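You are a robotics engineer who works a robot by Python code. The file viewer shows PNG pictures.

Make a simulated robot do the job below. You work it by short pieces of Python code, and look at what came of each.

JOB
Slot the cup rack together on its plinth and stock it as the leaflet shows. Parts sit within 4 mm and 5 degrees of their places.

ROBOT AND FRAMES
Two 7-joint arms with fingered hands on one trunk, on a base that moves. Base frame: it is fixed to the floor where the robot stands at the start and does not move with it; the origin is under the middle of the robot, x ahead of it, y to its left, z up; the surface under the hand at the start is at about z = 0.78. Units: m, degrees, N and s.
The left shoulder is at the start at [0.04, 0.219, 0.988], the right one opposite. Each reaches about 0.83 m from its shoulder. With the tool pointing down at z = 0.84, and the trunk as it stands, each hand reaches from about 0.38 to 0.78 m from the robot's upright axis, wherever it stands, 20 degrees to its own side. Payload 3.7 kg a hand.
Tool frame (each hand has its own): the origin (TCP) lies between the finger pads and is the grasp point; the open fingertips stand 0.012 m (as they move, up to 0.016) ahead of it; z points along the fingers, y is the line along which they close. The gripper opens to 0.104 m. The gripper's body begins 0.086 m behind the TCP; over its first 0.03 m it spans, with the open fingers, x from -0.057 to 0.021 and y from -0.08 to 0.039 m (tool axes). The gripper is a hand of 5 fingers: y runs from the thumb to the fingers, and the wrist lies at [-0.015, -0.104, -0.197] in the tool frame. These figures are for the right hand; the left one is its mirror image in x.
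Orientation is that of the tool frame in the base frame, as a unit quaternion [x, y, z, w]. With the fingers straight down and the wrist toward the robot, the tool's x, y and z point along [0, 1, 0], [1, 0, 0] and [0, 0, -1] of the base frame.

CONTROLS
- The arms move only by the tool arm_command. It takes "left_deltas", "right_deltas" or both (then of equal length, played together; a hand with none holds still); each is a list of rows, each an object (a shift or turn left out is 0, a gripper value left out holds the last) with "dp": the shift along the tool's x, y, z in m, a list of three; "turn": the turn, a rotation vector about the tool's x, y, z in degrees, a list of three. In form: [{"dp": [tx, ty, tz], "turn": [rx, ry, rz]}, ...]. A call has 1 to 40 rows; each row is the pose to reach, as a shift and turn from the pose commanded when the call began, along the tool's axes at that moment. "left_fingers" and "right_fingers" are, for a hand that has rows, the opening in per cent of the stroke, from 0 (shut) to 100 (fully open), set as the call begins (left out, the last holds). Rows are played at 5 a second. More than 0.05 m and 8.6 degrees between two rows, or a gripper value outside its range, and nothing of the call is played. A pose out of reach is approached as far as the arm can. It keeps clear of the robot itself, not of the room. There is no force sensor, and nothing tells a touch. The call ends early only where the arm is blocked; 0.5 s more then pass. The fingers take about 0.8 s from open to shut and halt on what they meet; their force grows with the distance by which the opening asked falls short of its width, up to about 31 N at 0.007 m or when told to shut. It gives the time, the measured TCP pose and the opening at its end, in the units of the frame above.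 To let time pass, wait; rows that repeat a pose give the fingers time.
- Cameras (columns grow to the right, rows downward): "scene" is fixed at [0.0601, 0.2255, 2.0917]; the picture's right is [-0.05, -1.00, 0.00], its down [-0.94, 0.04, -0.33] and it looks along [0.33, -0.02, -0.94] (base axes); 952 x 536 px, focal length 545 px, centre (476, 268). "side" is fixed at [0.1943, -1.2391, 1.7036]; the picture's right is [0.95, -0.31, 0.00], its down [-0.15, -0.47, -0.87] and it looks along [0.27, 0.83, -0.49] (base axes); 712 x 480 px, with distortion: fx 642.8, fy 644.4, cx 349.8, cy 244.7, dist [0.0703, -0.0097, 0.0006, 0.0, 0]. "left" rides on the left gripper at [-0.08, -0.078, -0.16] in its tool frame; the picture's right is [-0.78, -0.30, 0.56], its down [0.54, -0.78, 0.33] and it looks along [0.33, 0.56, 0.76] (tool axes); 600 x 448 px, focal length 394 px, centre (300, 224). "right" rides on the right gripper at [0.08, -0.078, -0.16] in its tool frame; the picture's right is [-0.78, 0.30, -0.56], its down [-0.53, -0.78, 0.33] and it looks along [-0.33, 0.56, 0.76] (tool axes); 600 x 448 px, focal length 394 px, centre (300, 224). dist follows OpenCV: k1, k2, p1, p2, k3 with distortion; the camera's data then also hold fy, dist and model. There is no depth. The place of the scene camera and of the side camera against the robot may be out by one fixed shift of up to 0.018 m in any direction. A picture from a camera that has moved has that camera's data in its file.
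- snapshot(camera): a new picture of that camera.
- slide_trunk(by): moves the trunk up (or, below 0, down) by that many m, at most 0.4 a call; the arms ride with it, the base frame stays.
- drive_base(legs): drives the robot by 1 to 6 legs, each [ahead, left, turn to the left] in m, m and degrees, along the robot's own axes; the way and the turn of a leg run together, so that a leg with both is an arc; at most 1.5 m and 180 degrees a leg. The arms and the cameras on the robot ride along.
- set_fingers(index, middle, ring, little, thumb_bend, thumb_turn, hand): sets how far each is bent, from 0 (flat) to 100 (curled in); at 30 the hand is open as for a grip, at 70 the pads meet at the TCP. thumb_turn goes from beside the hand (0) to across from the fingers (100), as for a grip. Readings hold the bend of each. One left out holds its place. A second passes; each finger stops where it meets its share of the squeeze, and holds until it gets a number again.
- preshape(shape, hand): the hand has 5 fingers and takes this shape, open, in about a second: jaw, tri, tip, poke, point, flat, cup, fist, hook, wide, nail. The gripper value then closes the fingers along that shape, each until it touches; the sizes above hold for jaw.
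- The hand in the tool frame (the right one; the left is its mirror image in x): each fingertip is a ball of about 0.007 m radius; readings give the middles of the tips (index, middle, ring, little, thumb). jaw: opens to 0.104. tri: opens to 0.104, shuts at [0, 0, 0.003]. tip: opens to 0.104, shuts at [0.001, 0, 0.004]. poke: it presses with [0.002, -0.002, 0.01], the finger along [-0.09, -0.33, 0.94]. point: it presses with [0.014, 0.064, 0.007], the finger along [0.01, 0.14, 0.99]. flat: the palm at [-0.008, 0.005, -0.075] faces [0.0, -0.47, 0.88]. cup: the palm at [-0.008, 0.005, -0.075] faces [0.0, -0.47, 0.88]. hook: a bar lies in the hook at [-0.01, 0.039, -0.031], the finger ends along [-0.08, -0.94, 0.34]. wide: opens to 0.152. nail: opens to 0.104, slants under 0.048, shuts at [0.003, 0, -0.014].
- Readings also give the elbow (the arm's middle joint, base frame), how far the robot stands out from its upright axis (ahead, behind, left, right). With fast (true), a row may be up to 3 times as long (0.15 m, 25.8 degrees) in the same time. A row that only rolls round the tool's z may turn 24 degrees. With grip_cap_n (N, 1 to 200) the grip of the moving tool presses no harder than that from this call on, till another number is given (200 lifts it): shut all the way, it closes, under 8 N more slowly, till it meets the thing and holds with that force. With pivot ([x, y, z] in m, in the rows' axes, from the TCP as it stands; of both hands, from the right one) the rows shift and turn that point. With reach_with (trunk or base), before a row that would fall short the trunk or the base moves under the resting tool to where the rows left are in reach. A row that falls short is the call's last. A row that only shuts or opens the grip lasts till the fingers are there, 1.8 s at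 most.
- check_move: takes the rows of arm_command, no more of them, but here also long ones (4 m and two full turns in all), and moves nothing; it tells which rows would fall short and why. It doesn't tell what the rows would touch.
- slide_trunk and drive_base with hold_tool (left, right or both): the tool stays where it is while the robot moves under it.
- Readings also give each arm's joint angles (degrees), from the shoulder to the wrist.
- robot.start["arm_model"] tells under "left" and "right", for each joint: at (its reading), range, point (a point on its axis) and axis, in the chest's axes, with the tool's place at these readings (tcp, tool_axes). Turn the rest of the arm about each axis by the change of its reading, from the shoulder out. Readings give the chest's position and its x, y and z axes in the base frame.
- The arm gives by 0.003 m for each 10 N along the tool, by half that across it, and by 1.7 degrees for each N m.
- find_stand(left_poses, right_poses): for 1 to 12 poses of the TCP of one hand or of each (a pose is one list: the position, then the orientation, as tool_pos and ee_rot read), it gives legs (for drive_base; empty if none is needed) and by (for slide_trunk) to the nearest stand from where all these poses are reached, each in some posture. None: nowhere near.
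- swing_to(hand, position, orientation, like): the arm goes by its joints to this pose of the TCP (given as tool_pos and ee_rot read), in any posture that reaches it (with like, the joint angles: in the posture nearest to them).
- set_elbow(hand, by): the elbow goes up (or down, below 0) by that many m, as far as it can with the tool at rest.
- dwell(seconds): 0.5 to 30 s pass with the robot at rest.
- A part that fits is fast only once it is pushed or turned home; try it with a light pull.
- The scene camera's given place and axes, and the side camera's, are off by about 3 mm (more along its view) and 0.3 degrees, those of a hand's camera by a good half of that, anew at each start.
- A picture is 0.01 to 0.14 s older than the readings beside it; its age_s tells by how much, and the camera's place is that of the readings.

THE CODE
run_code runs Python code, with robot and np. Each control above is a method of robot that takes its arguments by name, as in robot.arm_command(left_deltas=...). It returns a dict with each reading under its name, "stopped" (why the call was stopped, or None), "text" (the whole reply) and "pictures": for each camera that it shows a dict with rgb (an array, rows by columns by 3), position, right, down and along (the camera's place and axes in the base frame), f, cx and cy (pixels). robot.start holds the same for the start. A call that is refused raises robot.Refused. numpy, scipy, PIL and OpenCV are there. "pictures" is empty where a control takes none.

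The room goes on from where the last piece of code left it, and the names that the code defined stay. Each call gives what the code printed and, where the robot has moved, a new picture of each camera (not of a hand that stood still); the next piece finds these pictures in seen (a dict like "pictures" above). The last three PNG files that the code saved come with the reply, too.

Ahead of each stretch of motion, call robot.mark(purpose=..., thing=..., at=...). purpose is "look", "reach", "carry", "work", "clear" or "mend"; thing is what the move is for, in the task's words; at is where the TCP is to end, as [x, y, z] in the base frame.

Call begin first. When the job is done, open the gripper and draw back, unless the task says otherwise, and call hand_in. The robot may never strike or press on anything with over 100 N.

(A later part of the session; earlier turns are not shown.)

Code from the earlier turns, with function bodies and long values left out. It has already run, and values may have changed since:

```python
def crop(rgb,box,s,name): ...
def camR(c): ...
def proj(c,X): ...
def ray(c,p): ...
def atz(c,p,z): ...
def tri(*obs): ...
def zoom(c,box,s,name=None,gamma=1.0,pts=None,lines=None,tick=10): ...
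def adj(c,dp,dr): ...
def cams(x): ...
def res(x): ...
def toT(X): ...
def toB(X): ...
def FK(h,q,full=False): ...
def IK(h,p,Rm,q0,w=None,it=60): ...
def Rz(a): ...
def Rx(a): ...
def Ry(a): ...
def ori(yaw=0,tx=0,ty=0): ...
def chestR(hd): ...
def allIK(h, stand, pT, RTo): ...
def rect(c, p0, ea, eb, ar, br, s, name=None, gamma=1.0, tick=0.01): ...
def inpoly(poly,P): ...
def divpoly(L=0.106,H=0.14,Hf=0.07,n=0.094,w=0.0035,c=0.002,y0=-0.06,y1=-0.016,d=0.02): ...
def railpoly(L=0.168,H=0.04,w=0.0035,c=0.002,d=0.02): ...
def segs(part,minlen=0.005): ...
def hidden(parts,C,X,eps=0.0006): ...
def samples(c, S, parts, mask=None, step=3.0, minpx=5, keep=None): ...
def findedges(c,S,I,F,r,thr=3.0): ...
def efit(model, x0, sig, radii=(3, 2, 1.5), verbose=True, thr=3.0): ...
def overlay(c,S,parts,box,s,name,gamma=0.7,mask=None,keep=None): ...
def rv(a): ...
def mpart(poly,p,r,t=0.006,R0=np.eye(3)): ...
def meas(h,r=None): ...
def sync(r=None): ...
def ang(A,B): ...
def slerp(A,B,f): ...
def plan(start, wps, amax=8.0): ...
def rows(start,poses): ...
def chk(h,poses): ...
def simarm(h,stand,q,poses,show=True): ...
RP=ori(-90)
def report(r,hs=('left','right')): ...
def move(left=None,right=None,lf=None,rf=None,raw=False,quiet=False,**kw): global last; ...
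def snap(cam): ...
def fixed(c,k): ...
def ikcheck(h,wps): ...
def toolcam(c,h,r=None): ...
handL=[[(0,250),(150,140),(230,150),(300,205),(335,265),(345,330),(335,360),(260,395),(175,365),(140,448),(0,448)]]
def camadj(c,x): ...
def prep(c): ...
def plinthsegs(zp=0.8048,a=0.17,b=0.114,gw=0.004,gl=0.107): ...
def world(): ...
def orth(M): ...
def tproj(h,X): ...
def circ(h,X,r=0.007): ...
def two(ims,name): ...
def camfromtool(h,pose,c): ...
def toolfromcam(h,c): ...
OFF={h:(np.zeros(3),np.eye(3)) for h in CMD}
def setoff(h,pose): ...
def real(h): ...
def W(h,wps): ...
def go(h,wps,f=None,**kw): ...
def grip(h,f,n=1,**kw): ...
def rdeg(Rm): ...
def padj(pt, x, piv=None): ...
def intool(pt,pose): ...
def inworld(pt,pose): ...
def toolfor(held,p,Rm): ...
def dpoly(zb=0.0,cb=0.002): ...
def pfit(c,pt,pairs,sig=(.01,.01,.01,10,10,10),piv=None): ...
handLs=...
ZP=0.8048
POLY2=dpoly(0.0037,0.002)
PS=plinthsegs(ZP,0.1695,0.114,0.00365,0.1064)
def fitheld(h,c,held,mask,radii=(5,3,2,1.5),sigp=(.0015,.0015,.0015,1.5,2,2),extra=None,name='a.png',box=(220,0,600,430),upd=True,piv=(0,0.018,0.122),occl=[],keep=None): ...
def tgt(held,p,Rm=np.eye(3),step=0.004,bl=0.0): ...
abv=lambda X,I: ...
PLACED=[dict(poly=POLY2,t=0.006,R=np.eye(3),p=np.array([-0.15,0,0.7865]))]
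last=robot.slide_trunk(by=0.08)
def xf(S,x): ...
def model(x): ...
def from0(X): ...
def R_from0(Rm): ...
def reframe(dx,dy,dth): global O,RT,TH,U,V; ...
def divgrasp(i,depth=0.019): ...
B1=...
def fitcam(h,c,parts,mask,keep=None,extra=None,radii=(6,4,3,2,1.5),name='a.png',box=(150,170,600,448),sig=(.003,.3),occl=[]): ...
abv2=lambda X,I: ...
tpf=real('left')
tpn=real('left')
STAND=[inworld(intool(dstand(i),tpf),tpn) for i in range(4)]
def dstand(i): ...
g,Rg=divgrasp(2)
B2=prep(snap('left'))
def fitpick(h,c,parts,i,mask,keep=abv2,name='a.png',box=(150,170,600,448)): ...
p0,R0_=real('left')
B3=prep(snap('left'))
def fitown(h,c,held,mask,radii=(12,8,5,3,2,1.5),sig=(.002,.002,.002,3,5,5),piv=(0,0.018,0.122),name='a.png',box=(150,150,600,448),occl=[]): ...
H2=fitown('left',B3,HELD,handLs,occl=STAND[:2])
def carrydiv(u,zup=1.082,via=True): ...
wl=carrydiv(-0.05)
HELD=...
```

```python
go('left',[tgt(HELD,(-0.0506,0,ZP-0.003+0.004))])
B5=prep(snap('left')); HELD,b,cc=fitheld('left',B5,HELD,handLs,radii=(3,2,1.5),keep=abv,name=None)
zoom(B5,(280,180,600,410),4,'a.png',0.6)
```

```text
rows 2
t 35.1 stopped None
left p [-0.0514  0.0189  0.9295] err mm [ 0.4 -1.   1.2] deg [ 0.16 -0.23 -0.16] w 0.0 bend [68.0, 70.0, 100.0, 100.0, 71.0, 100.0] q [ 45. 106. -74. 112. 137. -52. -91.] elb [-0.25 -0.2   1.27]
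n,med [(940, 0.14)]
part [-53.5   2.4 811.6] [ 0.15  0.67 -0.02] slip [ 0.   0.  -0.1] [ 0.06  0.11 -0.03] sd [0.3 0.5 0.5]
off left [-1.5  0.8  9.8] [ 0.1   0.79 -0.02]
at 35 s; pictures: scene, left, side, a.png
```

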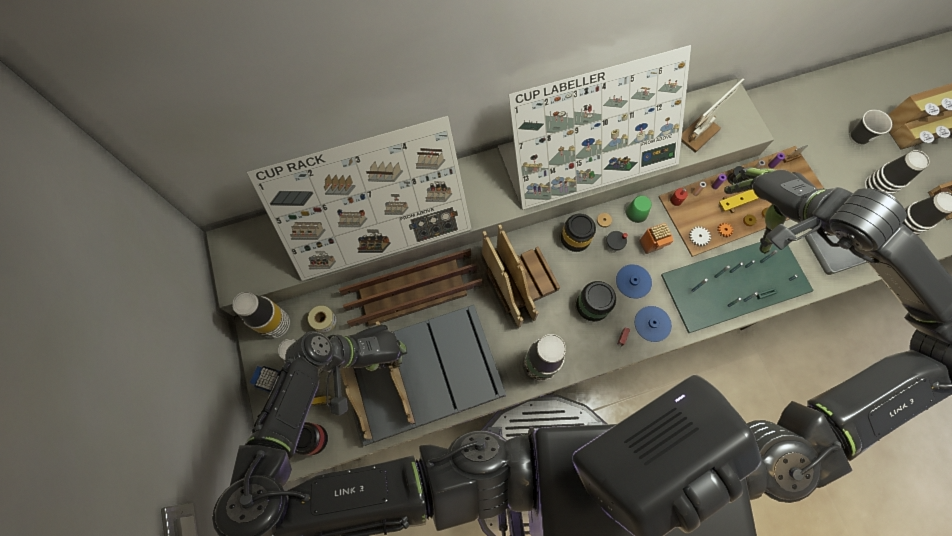

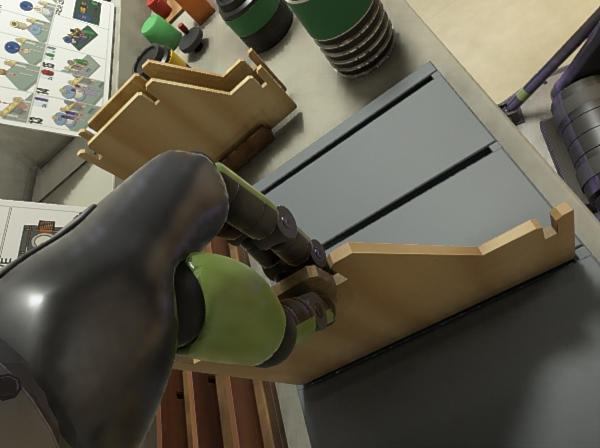

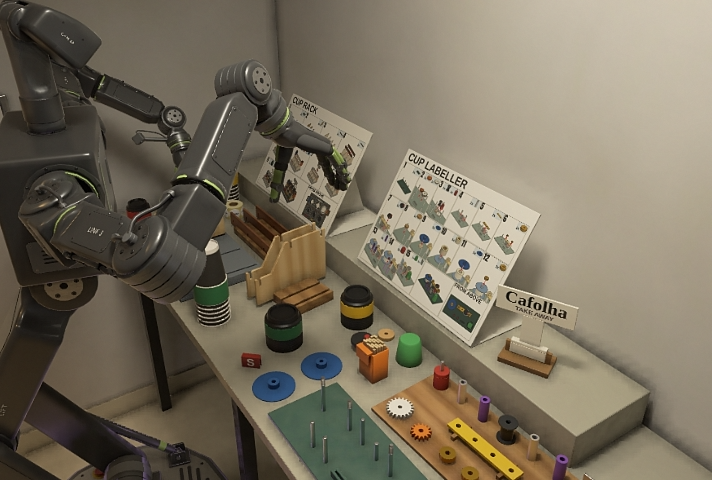

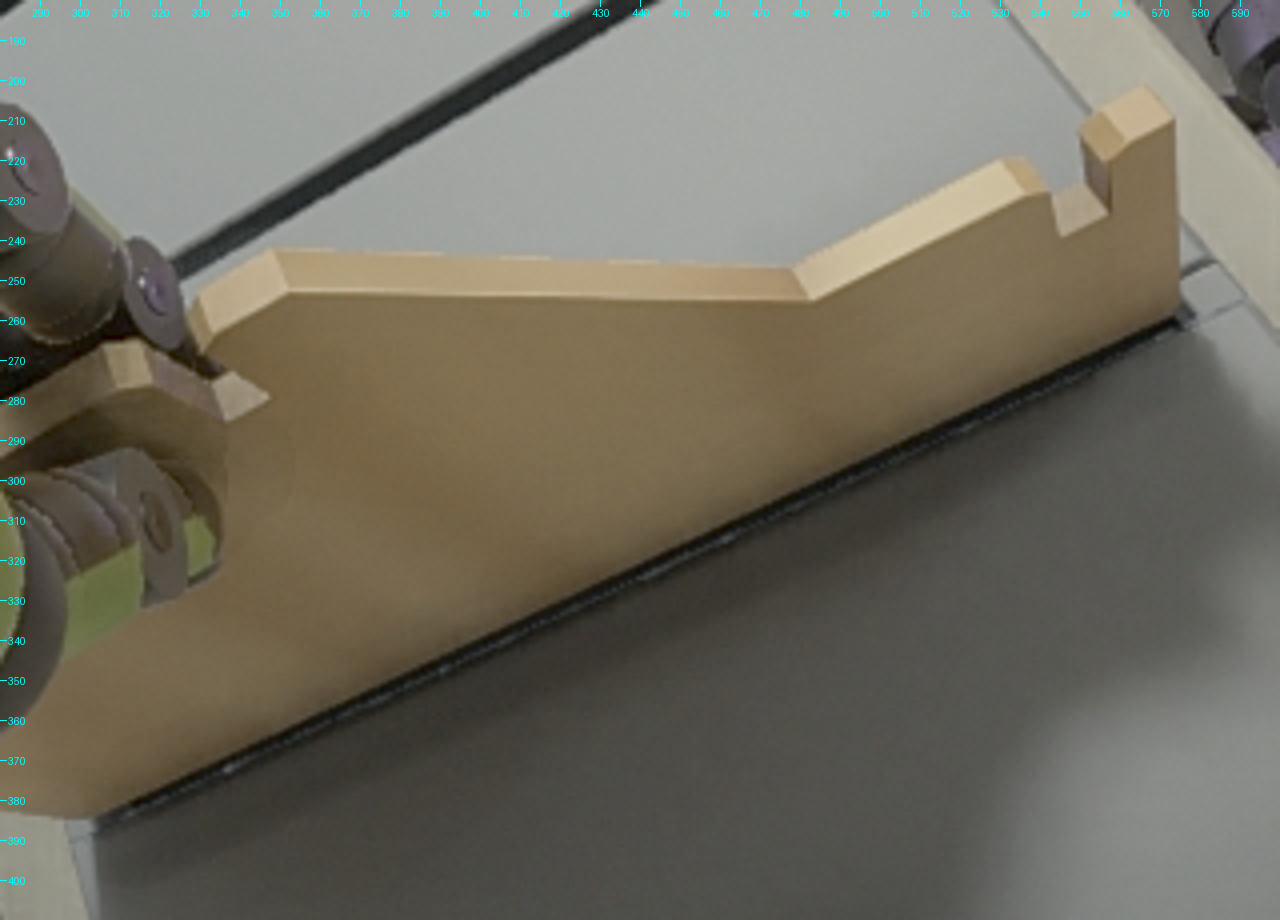

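```python
def fitheld(h,c,held,mask,radii=(5,3,2,1.5),sigp=(.0015,.0015,.0015,1.5,2,2),extra=None,name='a.png',box=(220,0,600,430),upd=True,piv=(0,0.018,0.122),occl=[],keep=None,useplaced=False,sigc=(.0015,.25),gap=0.005):
    c0=camfromtool(h,real(h),c); b0=inworld(held,real(h)); nb=len(segs(b0))
    ES=np.concatenate([PS]+([] if extra is None else [extra])+([segs(p) for p in PLACED] if useplaced else []))
    def model(x):
        cc=camadj(c0,x); b=inworld(intool(padj(b0,x[6:12],piv),real(h)),toolfromcam(h,cc))
        def kp(X,I):
            ok=X[:,2]>ZP-0.0003; C=toT(cc['position']); nr=np.zeros(len(X),bool)
            for d in ((gap,0,0),(-gap,0,0),(0,gap,0),(0,-gap,0)): nr|=hidden([b],C,X+d)
            ok&=~(nr&(I>=nb))
            return ok if keep is None else ok&keep(X,I)
        return [(cc,np.concatenate([segs(b),ES]),[b]+PLACED+occl,mask,kp)]
    x,sdv=efit(model,np.zeros(12),[sigc[0]]*3+[sigc[1]]*3+list(sigp),radii=radii)
    m=model(x)[0]; b=m[2][0]; tp=toolfromcam(h,m[0]); print('part',np.round(b['p']*1000,1),rdeg(b['R']),'slip',np.round(x[6:9]*1000,1),np.round(x[9:],2),'sd',np.round(sdv[:3]*1000,1))
    if name: overlay(*m[:3],box,3,name,keep=m[4])
    if upd: setoff(h,tp)
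    return intool(b,tp),b,m[0]
OFF['left']=(np.array([-0.0001,-0.0012,0.0039]),rv([0.01,0.24,-0.03]))
HELD,b,cc=fitheld('left',B5,HELD,handLs,radii=(4,3,2,1.5))
```

```text
n,med [(823, 0.13)]
part [-50.2   1.2 805.4] [ 0.25 -0.08  0.08] slip [ 0.  0. -0.] [-0.  0. -0.] sd [0.3 0.5 0.3]
off left [ 0.1 -0.6  3.6] [0.2  0.04 0.08]
at 35 s; pictures: a.png
```

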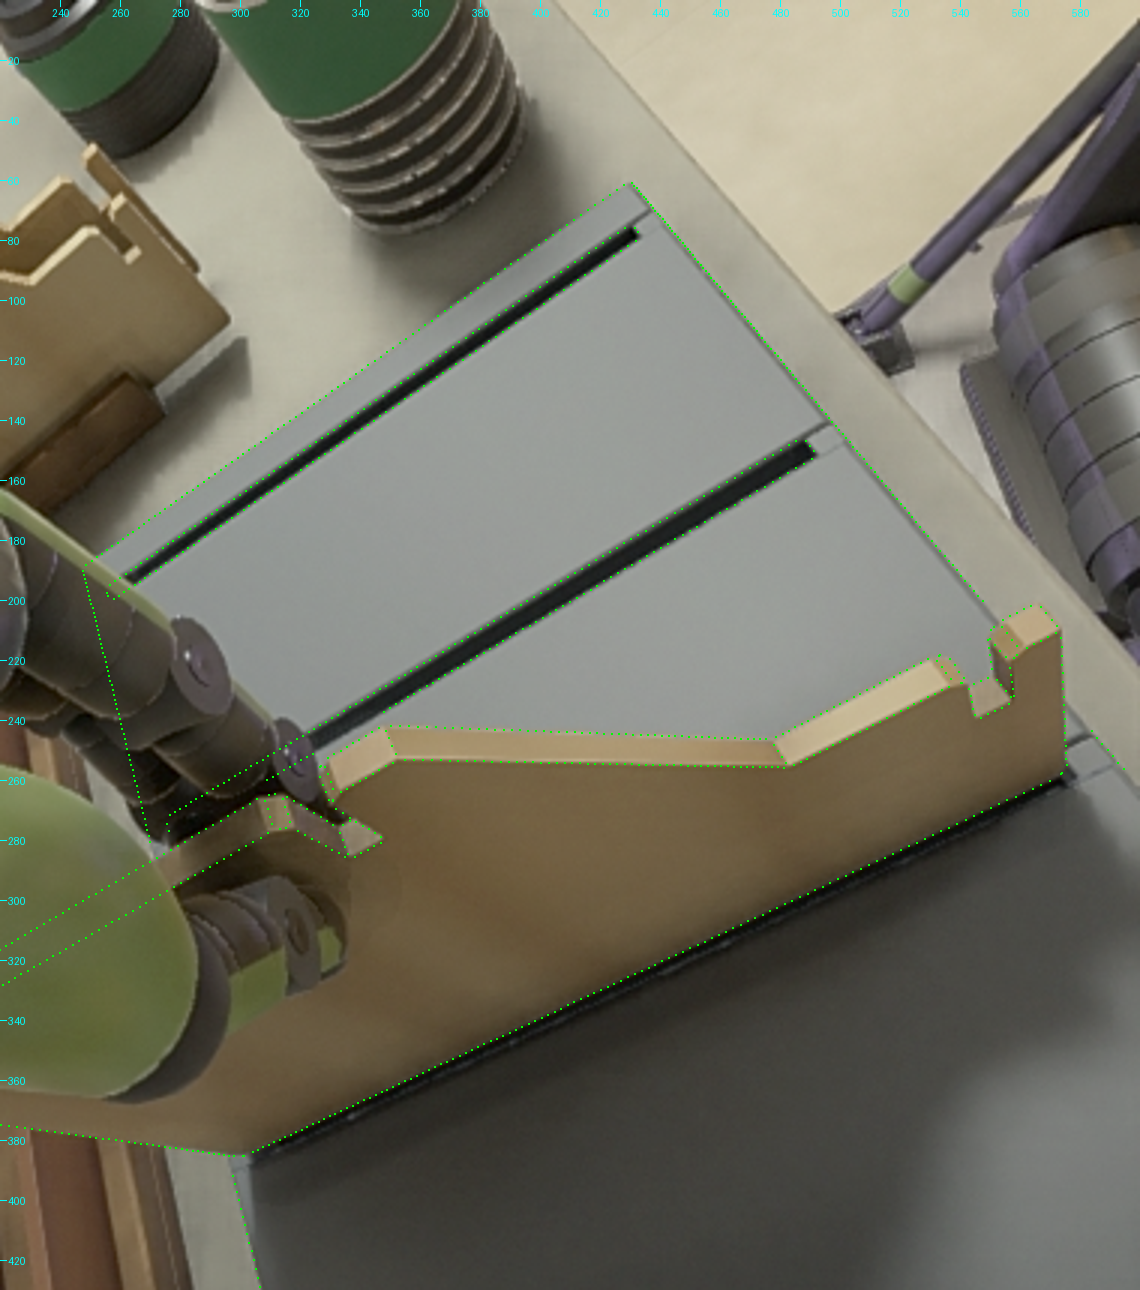

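```python
go('left',[tgt(HELD,(-0.0504,0.0002,ZP-0.003-0.007),step=0.003)])
B6=prep(snap('left')); HELD,b,cc=fitheld('left',B6,HELD,handLs,radii=(4,3,2,1.5),name=None)
```

```text
rows 4
t 36.2 stopped None
left p [-0.0506  0.0196  0.9205] err mm [1.3 0.1 2.8] deg [-0.03 -0.13  0.13] w 0.0 bend [68.0, 70.0, 100.0, 100.0, 71.0, 100.0] q [ 44. 104. -75. 112. 137. -51. -91.] elb [-0.25 -0.19  1.27]
n,med [(742, 0.16)]
part [-50.6  -0.6 796.4] [-0.71  0.43 -0.03] slip [0.  0.3 0.1] [-0.6   0.47 -0.21] sd [0.3 0.5 0.3]
off left [ 0.8 -0.1  4.9] [0.1  0.   0.25]
at 36 s; pictures: scene, left, side
```

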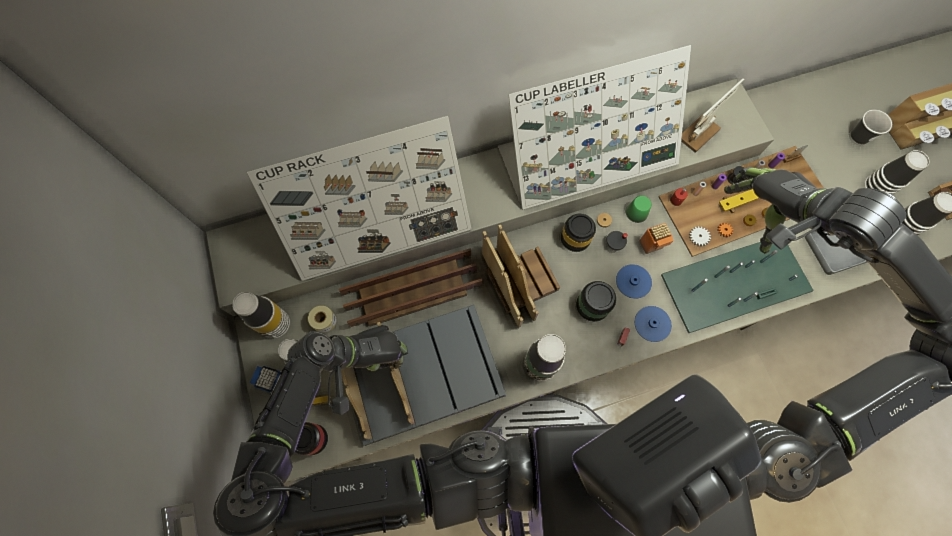

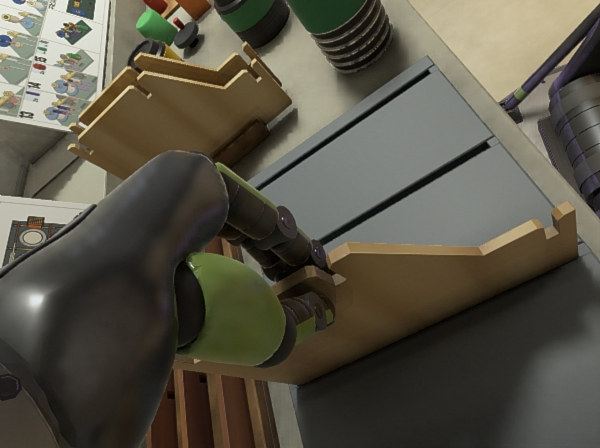

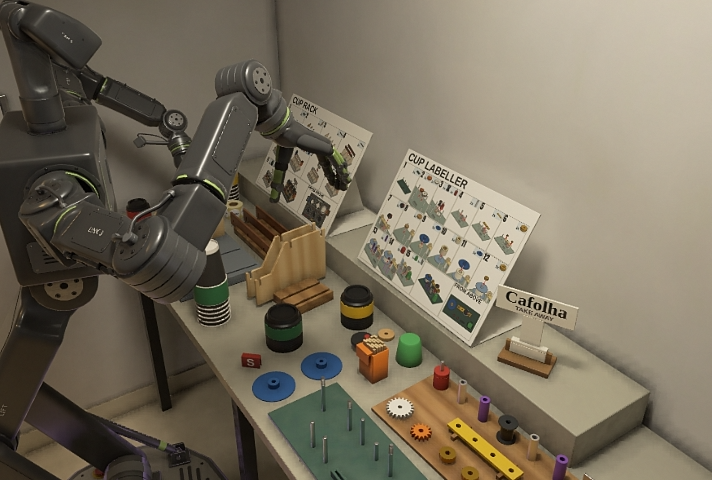

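```python
go('left',[tgt(HELD,(-0.0504,0.0,0.7865-0.004),step=0.004)])
B7=prep(snap('left')); OFF['left']=(OFF['left'][0]+[0,0,0.003],OFF['left'][1]); HELD,b,cc=fitheld('left',B7,HELD,handLs,radii=(5,3,2,1.5),name=None)
```

```text
rows 4
t 37.4 stopped None
left p [-0.0511  0.0172  0.9105] err mm [ 1.4 -1.2  6.5] deg [ 0.25 -0.07  0.14] w 0.0 bend [68.0, 70.0, 100.0, 100.0, 71.0, 100.0] q [ 44. 104. -77. 111. 138. -49. -94.] elb [-0.25 -0.2   1.26]
n,med [(748, 0.15)]
part [-50.8  -0.3 785.9] [-0.    0.43 -0.06] slip [ 0.  -0.1  0.3] [-0.17  0.45 -0.06] sd [0.3 0.4 0.3]
off left [ 1.3 -0.4  8. ] [ 0.27 -0.01  0.26]
at 37 s; pictures: scene, left, side
```

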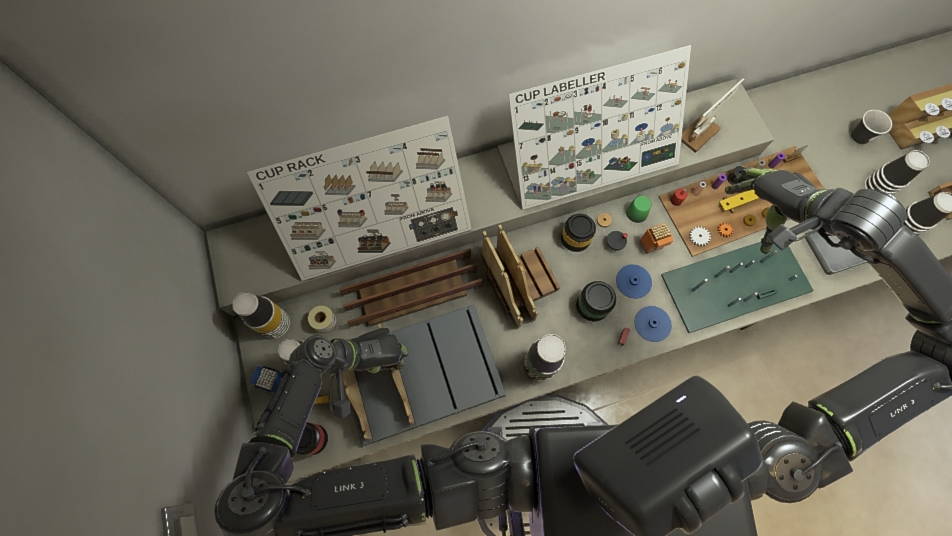

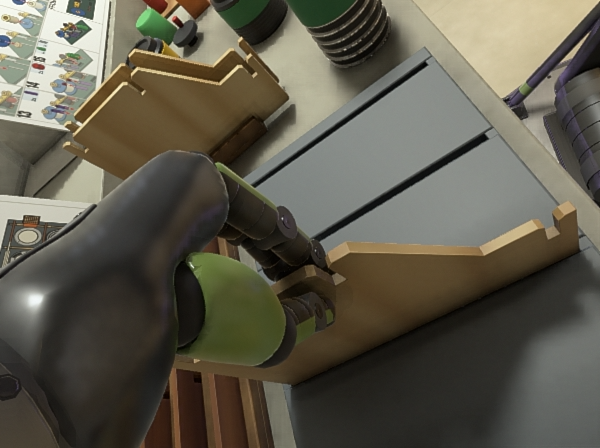

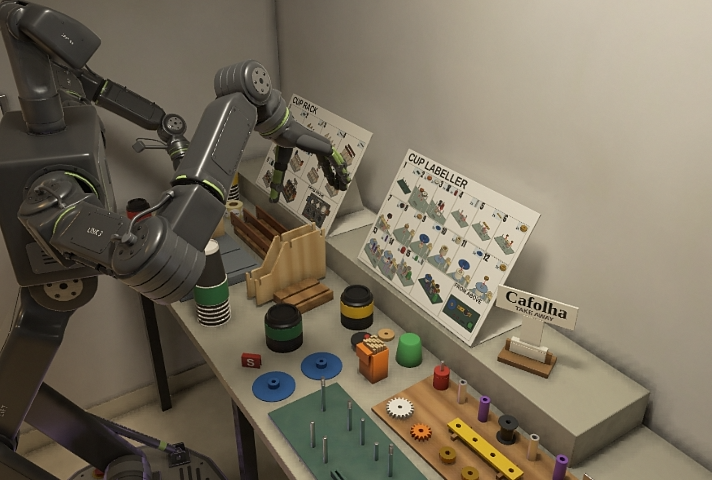

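```python
def addplaced(u): PLACED.append(dict(poly=POLY2,t=0.006,R=np.eye(3),p=np.array([u,0,0.7862])))
addplaced(-0.05)
def nextdiv(i,nm):
    global STAND,B1
    robot.mark(purpose='clear',thing='divider',at=list(toB(real('left')[0]+[0,0,0.05])))
    grip('left',17,quiet=True)
    OFF['left']=(np.array([0,-0.0015,0.0038]),rv([0.25,0.1,0]))
    p0,R0_=real('left'); g,Rg=divgrasp(i)
    robot.mark(purpose='reach',thing=nm,at=list(toB(g)))
    wl=[(p0+[0,0,0.075],R0_,0.03,0.025),(g+[-0.03,-0.01,0.08],Rg,0.04,0.04),(g+[0.0005,0,0.042],Rg,0.025)]
    if ikcheck('left',W('left',wl)):
        go('left',wl); B1=prep(snap('left'))
        keepoff=OFF['left']; tpn=real('left')
        fitcam('left',B1,STAND[:i+1],handL,abv2,sig=(.003,1.0))
        tpf=real('left'); OFF['left']=keepoff
        STAND=[inworld(intool(s_,tpf),tpn) for s_ in STAND]; print(STAND[i]['p'],rdeg(STAND[i]['R']))
nextdiv(1,'third divider')
```

```text
left 14 every row is in reach
rows 14
t 42.2 stopped None
left p [0.2858 0.1529 0.9496] err mm [ 1.3 -1.   0.7] deg [ 0.08  0.02 -0.17] w 0.0194 bend [64.0, 63.0, 95.0, 96.0, 63.0, 100.0] q [ 61.  43. -63.  99.  83. -64. -22.] elb [-0.08  0.02  1.11]
n,med [(539, 0.23)]
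[-0.1  0.2  1.3] [-0.32  0.06 -0.18] sd [0.2 0.3 0.1]
off left [ 0.  -2.4  4.6] [-0.07  0.16 -0.18]
[0.286  0.1361 0.7838] [ 0.24 -0.08  5.47]
at 42 s; pictures: scene, left, side, a.png
```

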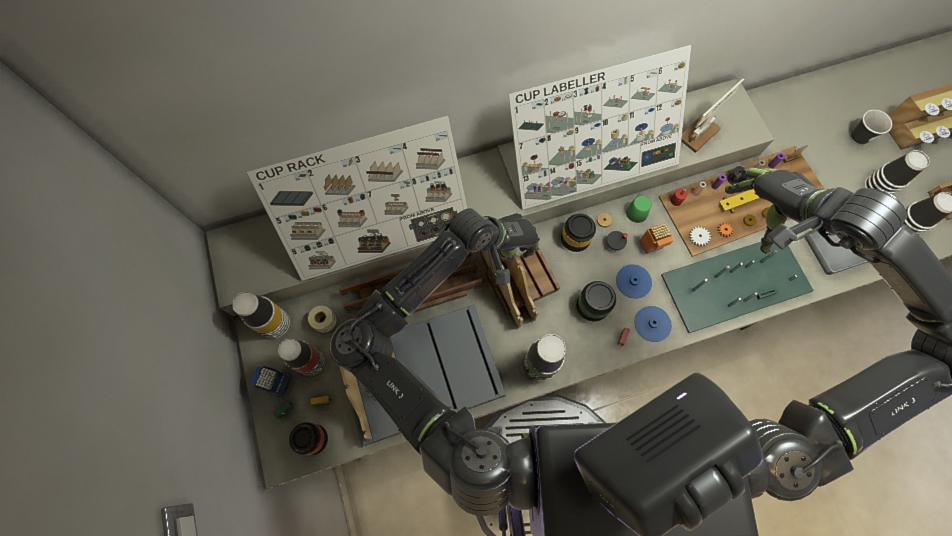

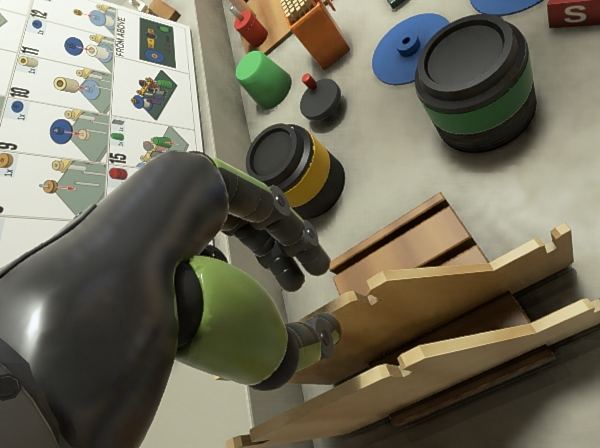

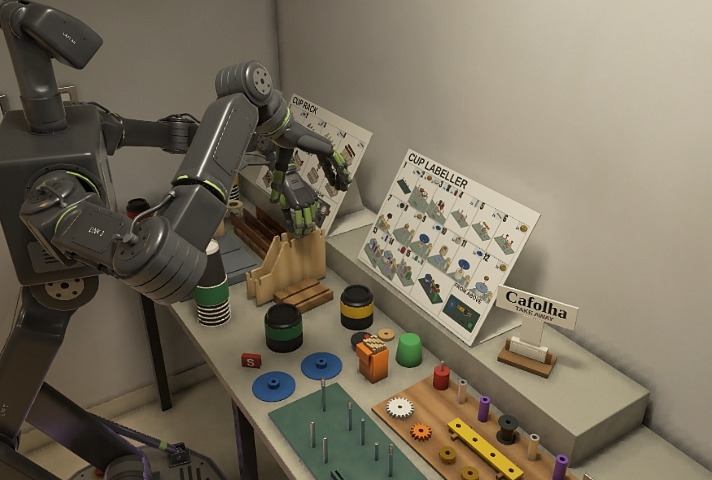

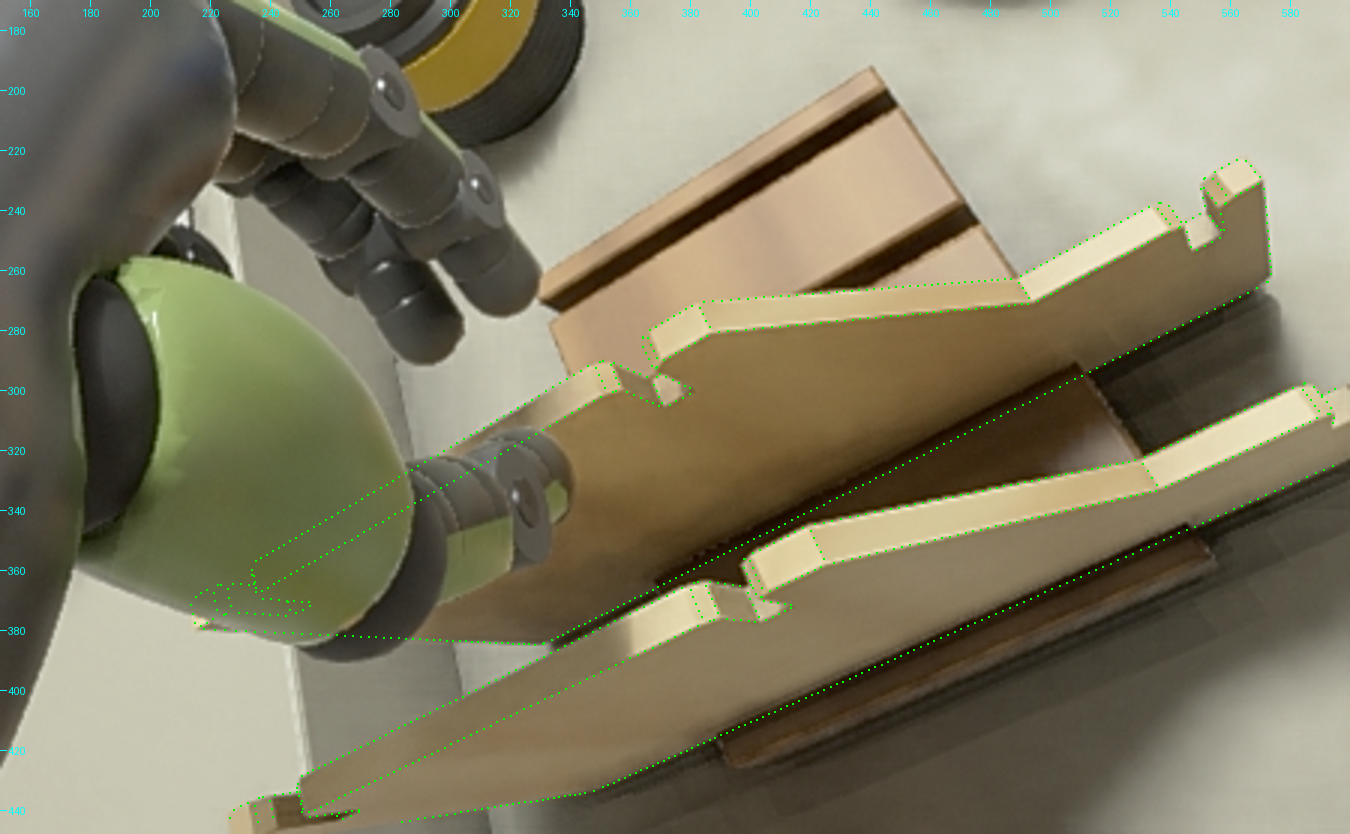

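```python
def pickdiv(i):
    g,Rg=divgrasp(i); g=g+STAND[i]['R']@np.array([0,-0.0015,0])
    go('left',[(g+[0.0005,0,0],Rg,0.018)],quiet=True); grip('left',0)
    c=prep(snap('left')); return fitpick('left',c,STAND[:i+1],i,handLs,name=None)
HELD=pickdiv(1); print(HELD['p'],rdeg(HELD['R'].T@RP.T))
HELD=intool(padj(inworld(HELD,real('left')),np.array([0,0,0,1.2,1.3,-1.0]),(0,0.018,0.122)),real('left'))
robot.mark(purpose='carry',thing='third divider to its groove',at=list(toB(toolfor(HELD,(0.05,0,0.7865),np.eye(3))[0])))
p0,R0_=real('left'); hov=toolfor(HELD,(0.0495,0,ZP-0.003+0.009),np.eye(3))
wl=[(p0+[0,0,0.03],R0_,0.015,0),((p0[0],p0[1],1.082),R0_,0.04,0.02),((0.2,0.148,1.082),R0_,0.04,0.04),(hov[0]+[0.01,0.01,0.05],hov[1],0.04,0.04),(hov[0],hov[1],0.018)]
if ikcheck('left',W('left',wl)):
    go('left',wl); B4=prep(snap('left')); HELD=fitown('left',B4,HELD,handLs,name=None); HELD,b,cc=fitheld('left',B4,HELD,handLs,radii=(5,3,2,1.5))
```

```text
rows 1
t 45.2 stopped None
left p [0.2846 0.1523 0.9081] err mm [-0.1 -1.2  2. ] deg [0.22 0.03 0.24] w 0.0021 bend [70.0, 70.0, 96.0, 97.0, 69.0, 100.0] q [ 56.  43. -64.  97.  80. -59. -24.] elb [-0.08  0.01  1.09]
n,med [(656, 0.21)]
[-1.5 -0.3 -0.2] [ 0.23 -0.16  0.38] [-0.2  0.1  0.2] [0.06 0.09 0.09]
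[-0.0178  0.0004  0.1261] [ 0.15 -0.26  0.29]
left 17 every row is in reach
rows 17
t 49.9 stopped None
left p [0.0492 0.0165 0.9341] err mm [ 0.8 -2.5  0.9] deg [0.19 0.33 0.21] w 0.0012 bend [70.0, 70.0, 100.0, 100.0, 70.0, 100.0] q [ 39.  97. -63. 125. 117. -44. -62.] elb [-0.25 -0.16  1.24]
n,med [(262, 0.59)]
slip [0.4 0.6 2.1] [1.05 2.26 1.8 ]
n,med [(706, 0.19)]
part [ 47.5   1.1 811.3] [-0.29  1.56  3.2 ] slip [ 0.   0.2 -1.3] [-1.23 -0.97  1.05] sd [0.5 0.7 0.3]
off left [-0.1 -0.5  3.4] [0.18 0.35 0.37]
at 50 s; pictures: scene, left, side, a.png
```

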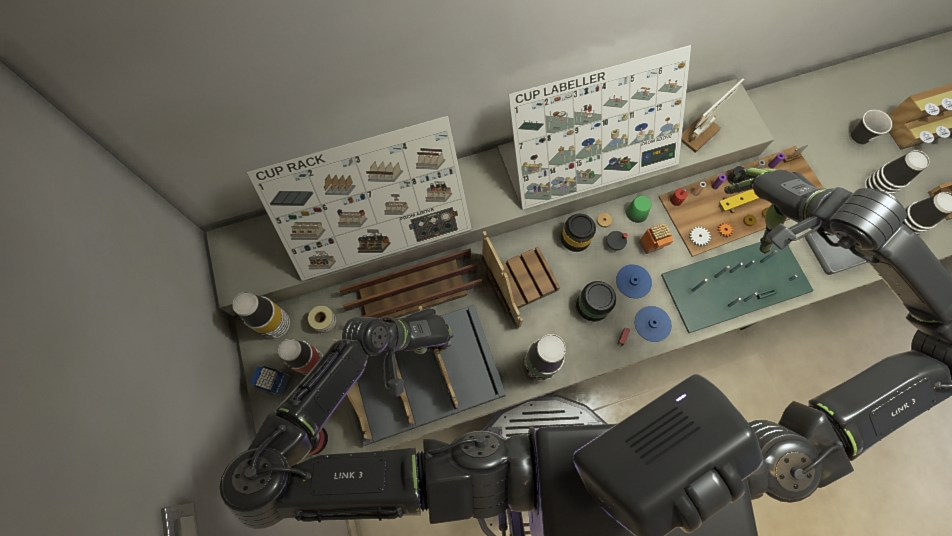

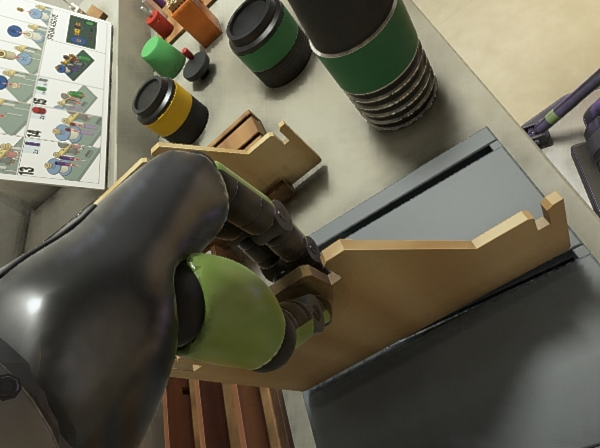

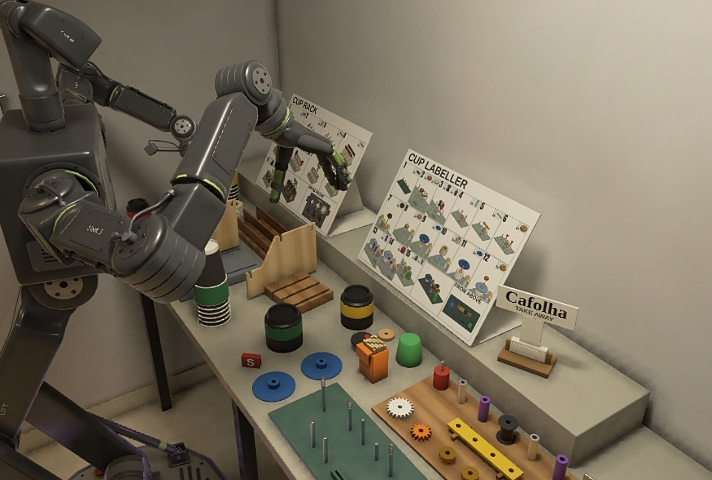

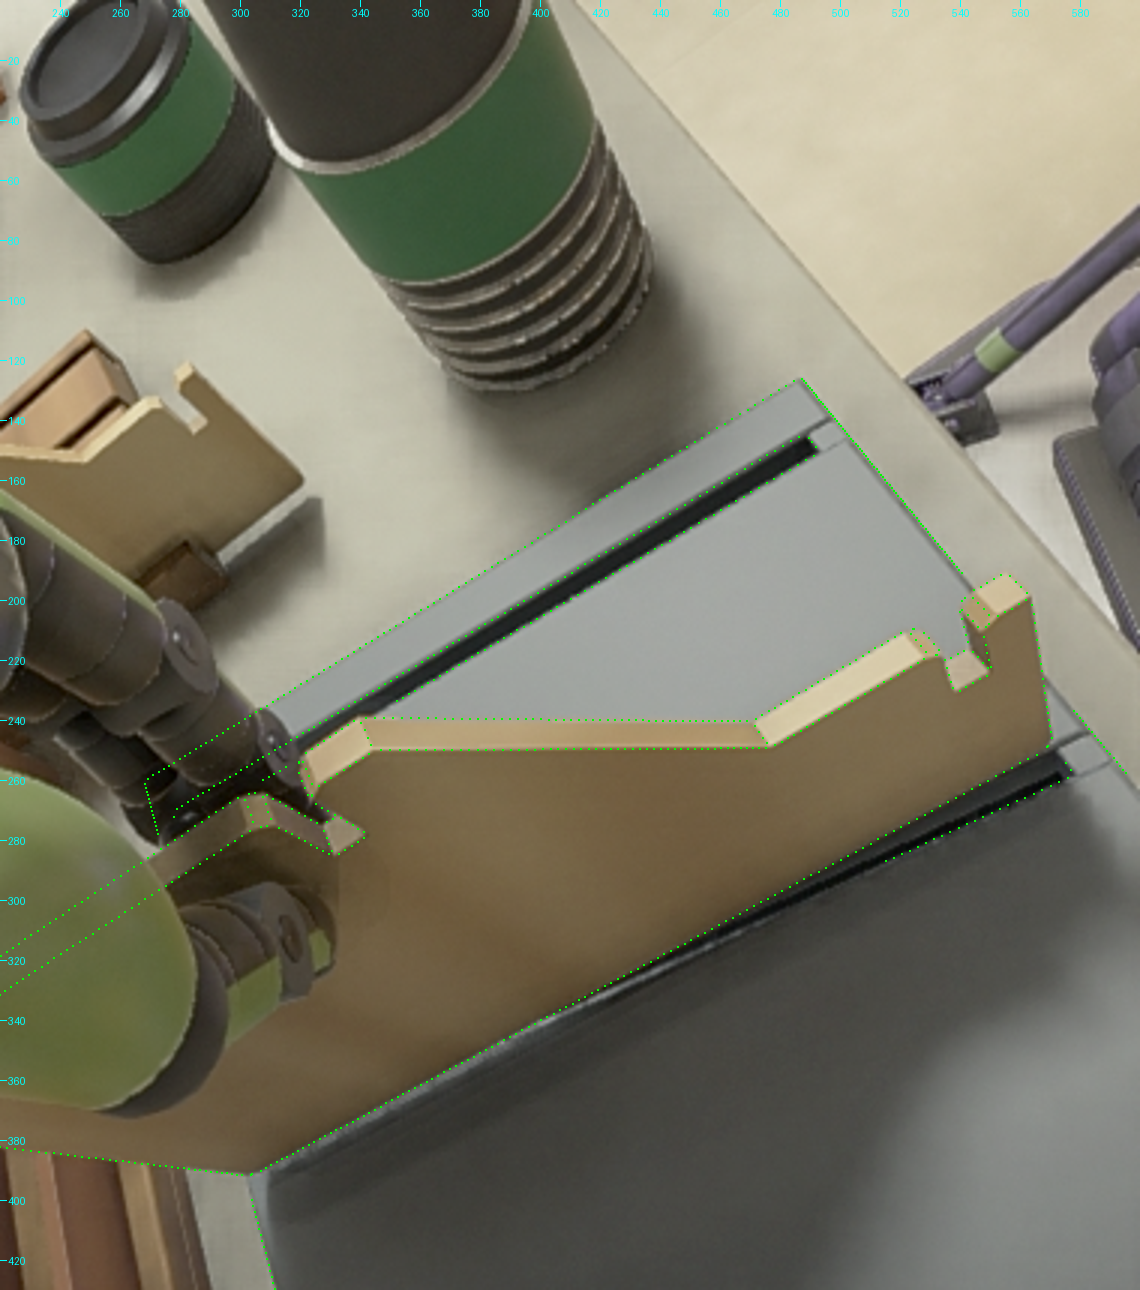

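```python
go('left',[tgt(HELD,(0.0496,0,ZP-0.003+0.004))])
B5=prep(snap('left')); HELD,b,cc=fitheld('left',B5,HELD,handLs,radii=(3,2,1.5),name=None)
zoom(B5,(280,120,600,410),4,'a.png',0.6)
```

```text
rows 2
t 50.6 stopped None
left p [0.0477 0.0159 0.9289] err mm [-0.3 -1.4  1.2] deg [ 0.23  0.43 -0.04] w 0.0012 bend [70.0, 70.0, 100.0, 100.0, 70.0, 100.0] q [ 39.  96. -64. 123. 121. -45. -69.] elb [-0.25 -0.16  1.24]
n,med [(678, 0.2)]
part [ 49.7   0.6 806. ] [-0.17  0.19  0.15] slip [ 0.3  0.2 -0.8] [-0.2   0.29  0.06] sd [0.9 0.7 0.4]
off left [0.1 0.2 4.3] [0.21 0.25 0.45]
at 51 s; pictures: scene, left, side, a.png
```

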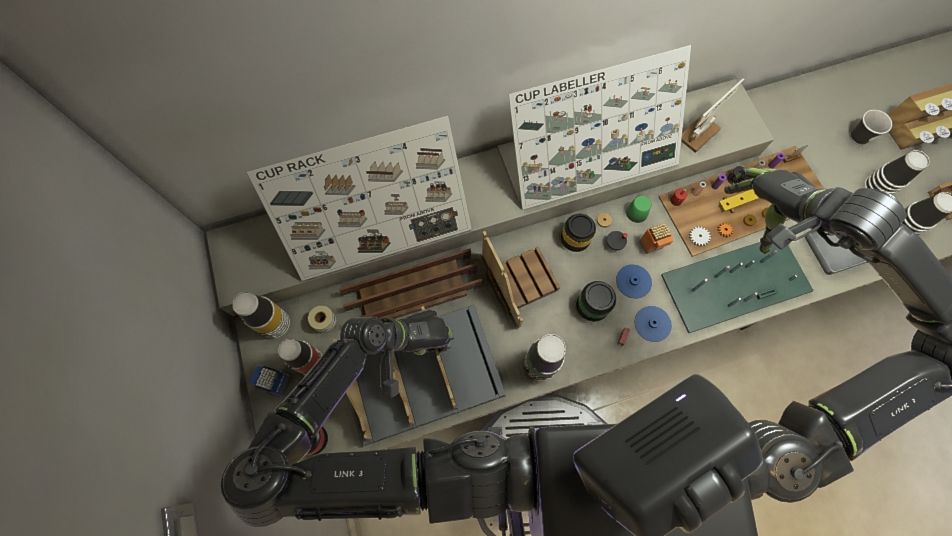

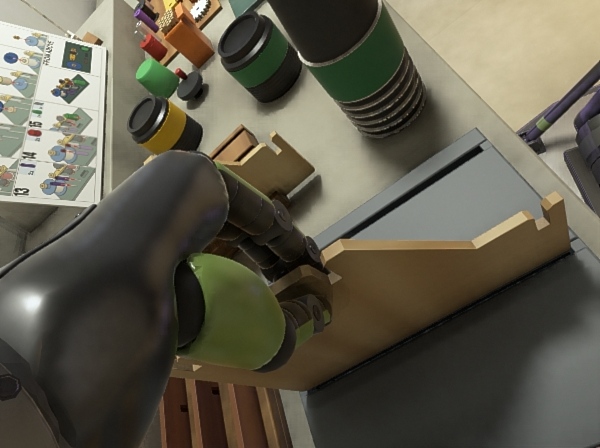

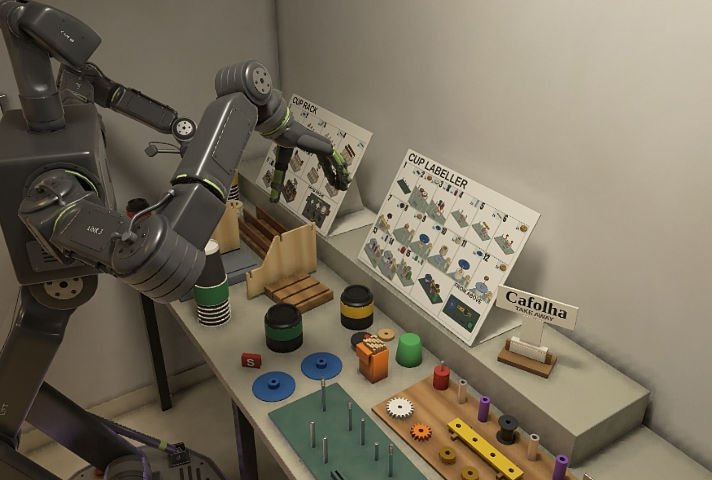

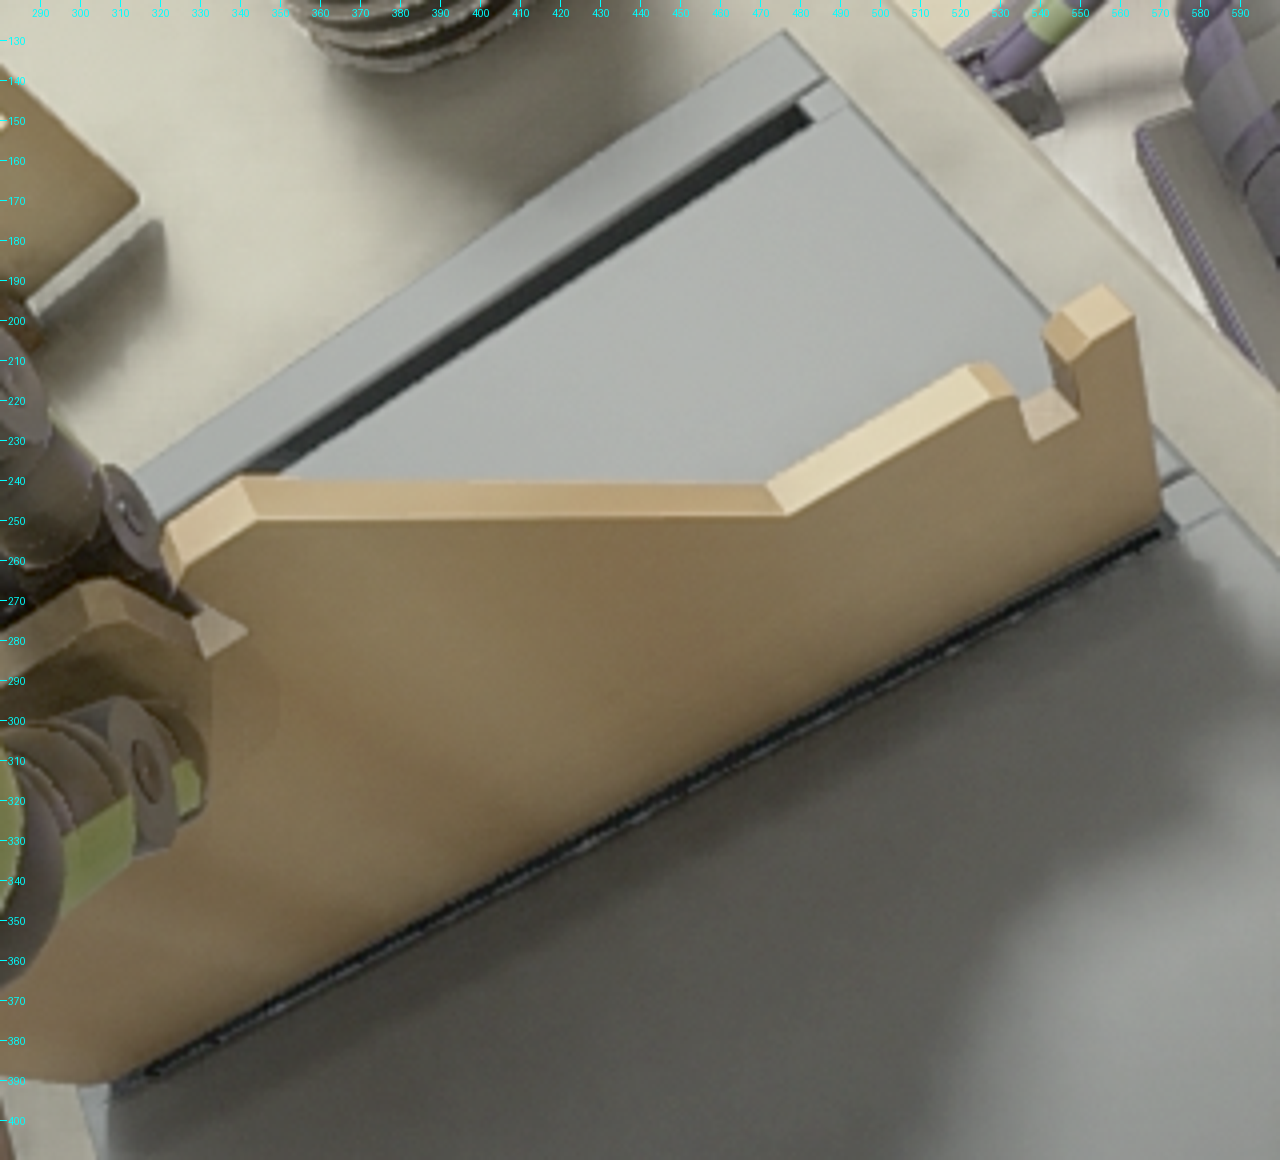

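```python
def insertdiv(u):
    global HELD,B6,B7
    go('left',[tgt(HELD,(u-0.0005,0.0002,ZP-0.003-0.007),step=0.003)])
    B6=prep(snap('left')); HELD,b,cc=fitheld('left',B6,HELD,handLs,radii=(4,3,2,1.5),name=None)
    if b['p'][2]<0.7975 and np.abs(rdeg(b['R'])).max()<1.2:
        go('left',[tgt(HELD,(b['p'][0],0.0,0.7865-0.004),step=0.004)])
        B7=prep(snap('left')); OFF['left']=(OFF['left'][0]+[0,0,0.003],OFF['left'][1]); HELD,b,cc=fitheld('left',B7,HELD,handLs,radii=(5,3,2,1.5))
insertdiv(0.05)
```

```text
rows 4
t 51.7 stopped None
left p [0.0481 0.014  0.9178] err mm [ 0.7 -2.6  1.2] deg [-0.05 -0.06  0.13] w 0.0012 bend [70.0, 70.0, 100.0, 100.0, 70.0, 100.0] q [ 38.  95. -65. 122. 122. -43. -71.] elb [-0.25 -0.16  1.24]
n,med [(595, 0.18)]
part [ 49.7  -0.3 795.1] [ 0.25 -0.08 -0.1 ] slip [-0.2 -0.1  0.5] [0.5  0.06 0.02] sd [0.9 0.7 0.4]
off left [ 0.3 -0.7  4.2] [-0.03  0.11  0.33]
rows 4
t 52.9 stopped None
left p [0.0486 0.0162 0.9086] err mm [ 1.  -1.2  4.7] deg [ 0.2  -0.14  0.14] w 0.0013 bend [70.0, 70.0, 100.0, 100.0, 70.0, 100.0] q [ 38.  94. -66. 121. 121. -42. -71.] elb [-0.25 -0.15  1.23]
n,med [(612, 0.17)]
part [ 49.3   0.5 786.3] [-0.03  0.55 -0.14] slip [0.1 0.  0.6] [-0.22  0.72 -0.11] sd [0.9 0.6 0.3]
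off left [ 1.  -0.2  7.4] [ 0.16 -0.06  0.3 ]
at 53 s; pictures: scene, left, side, a.png
```

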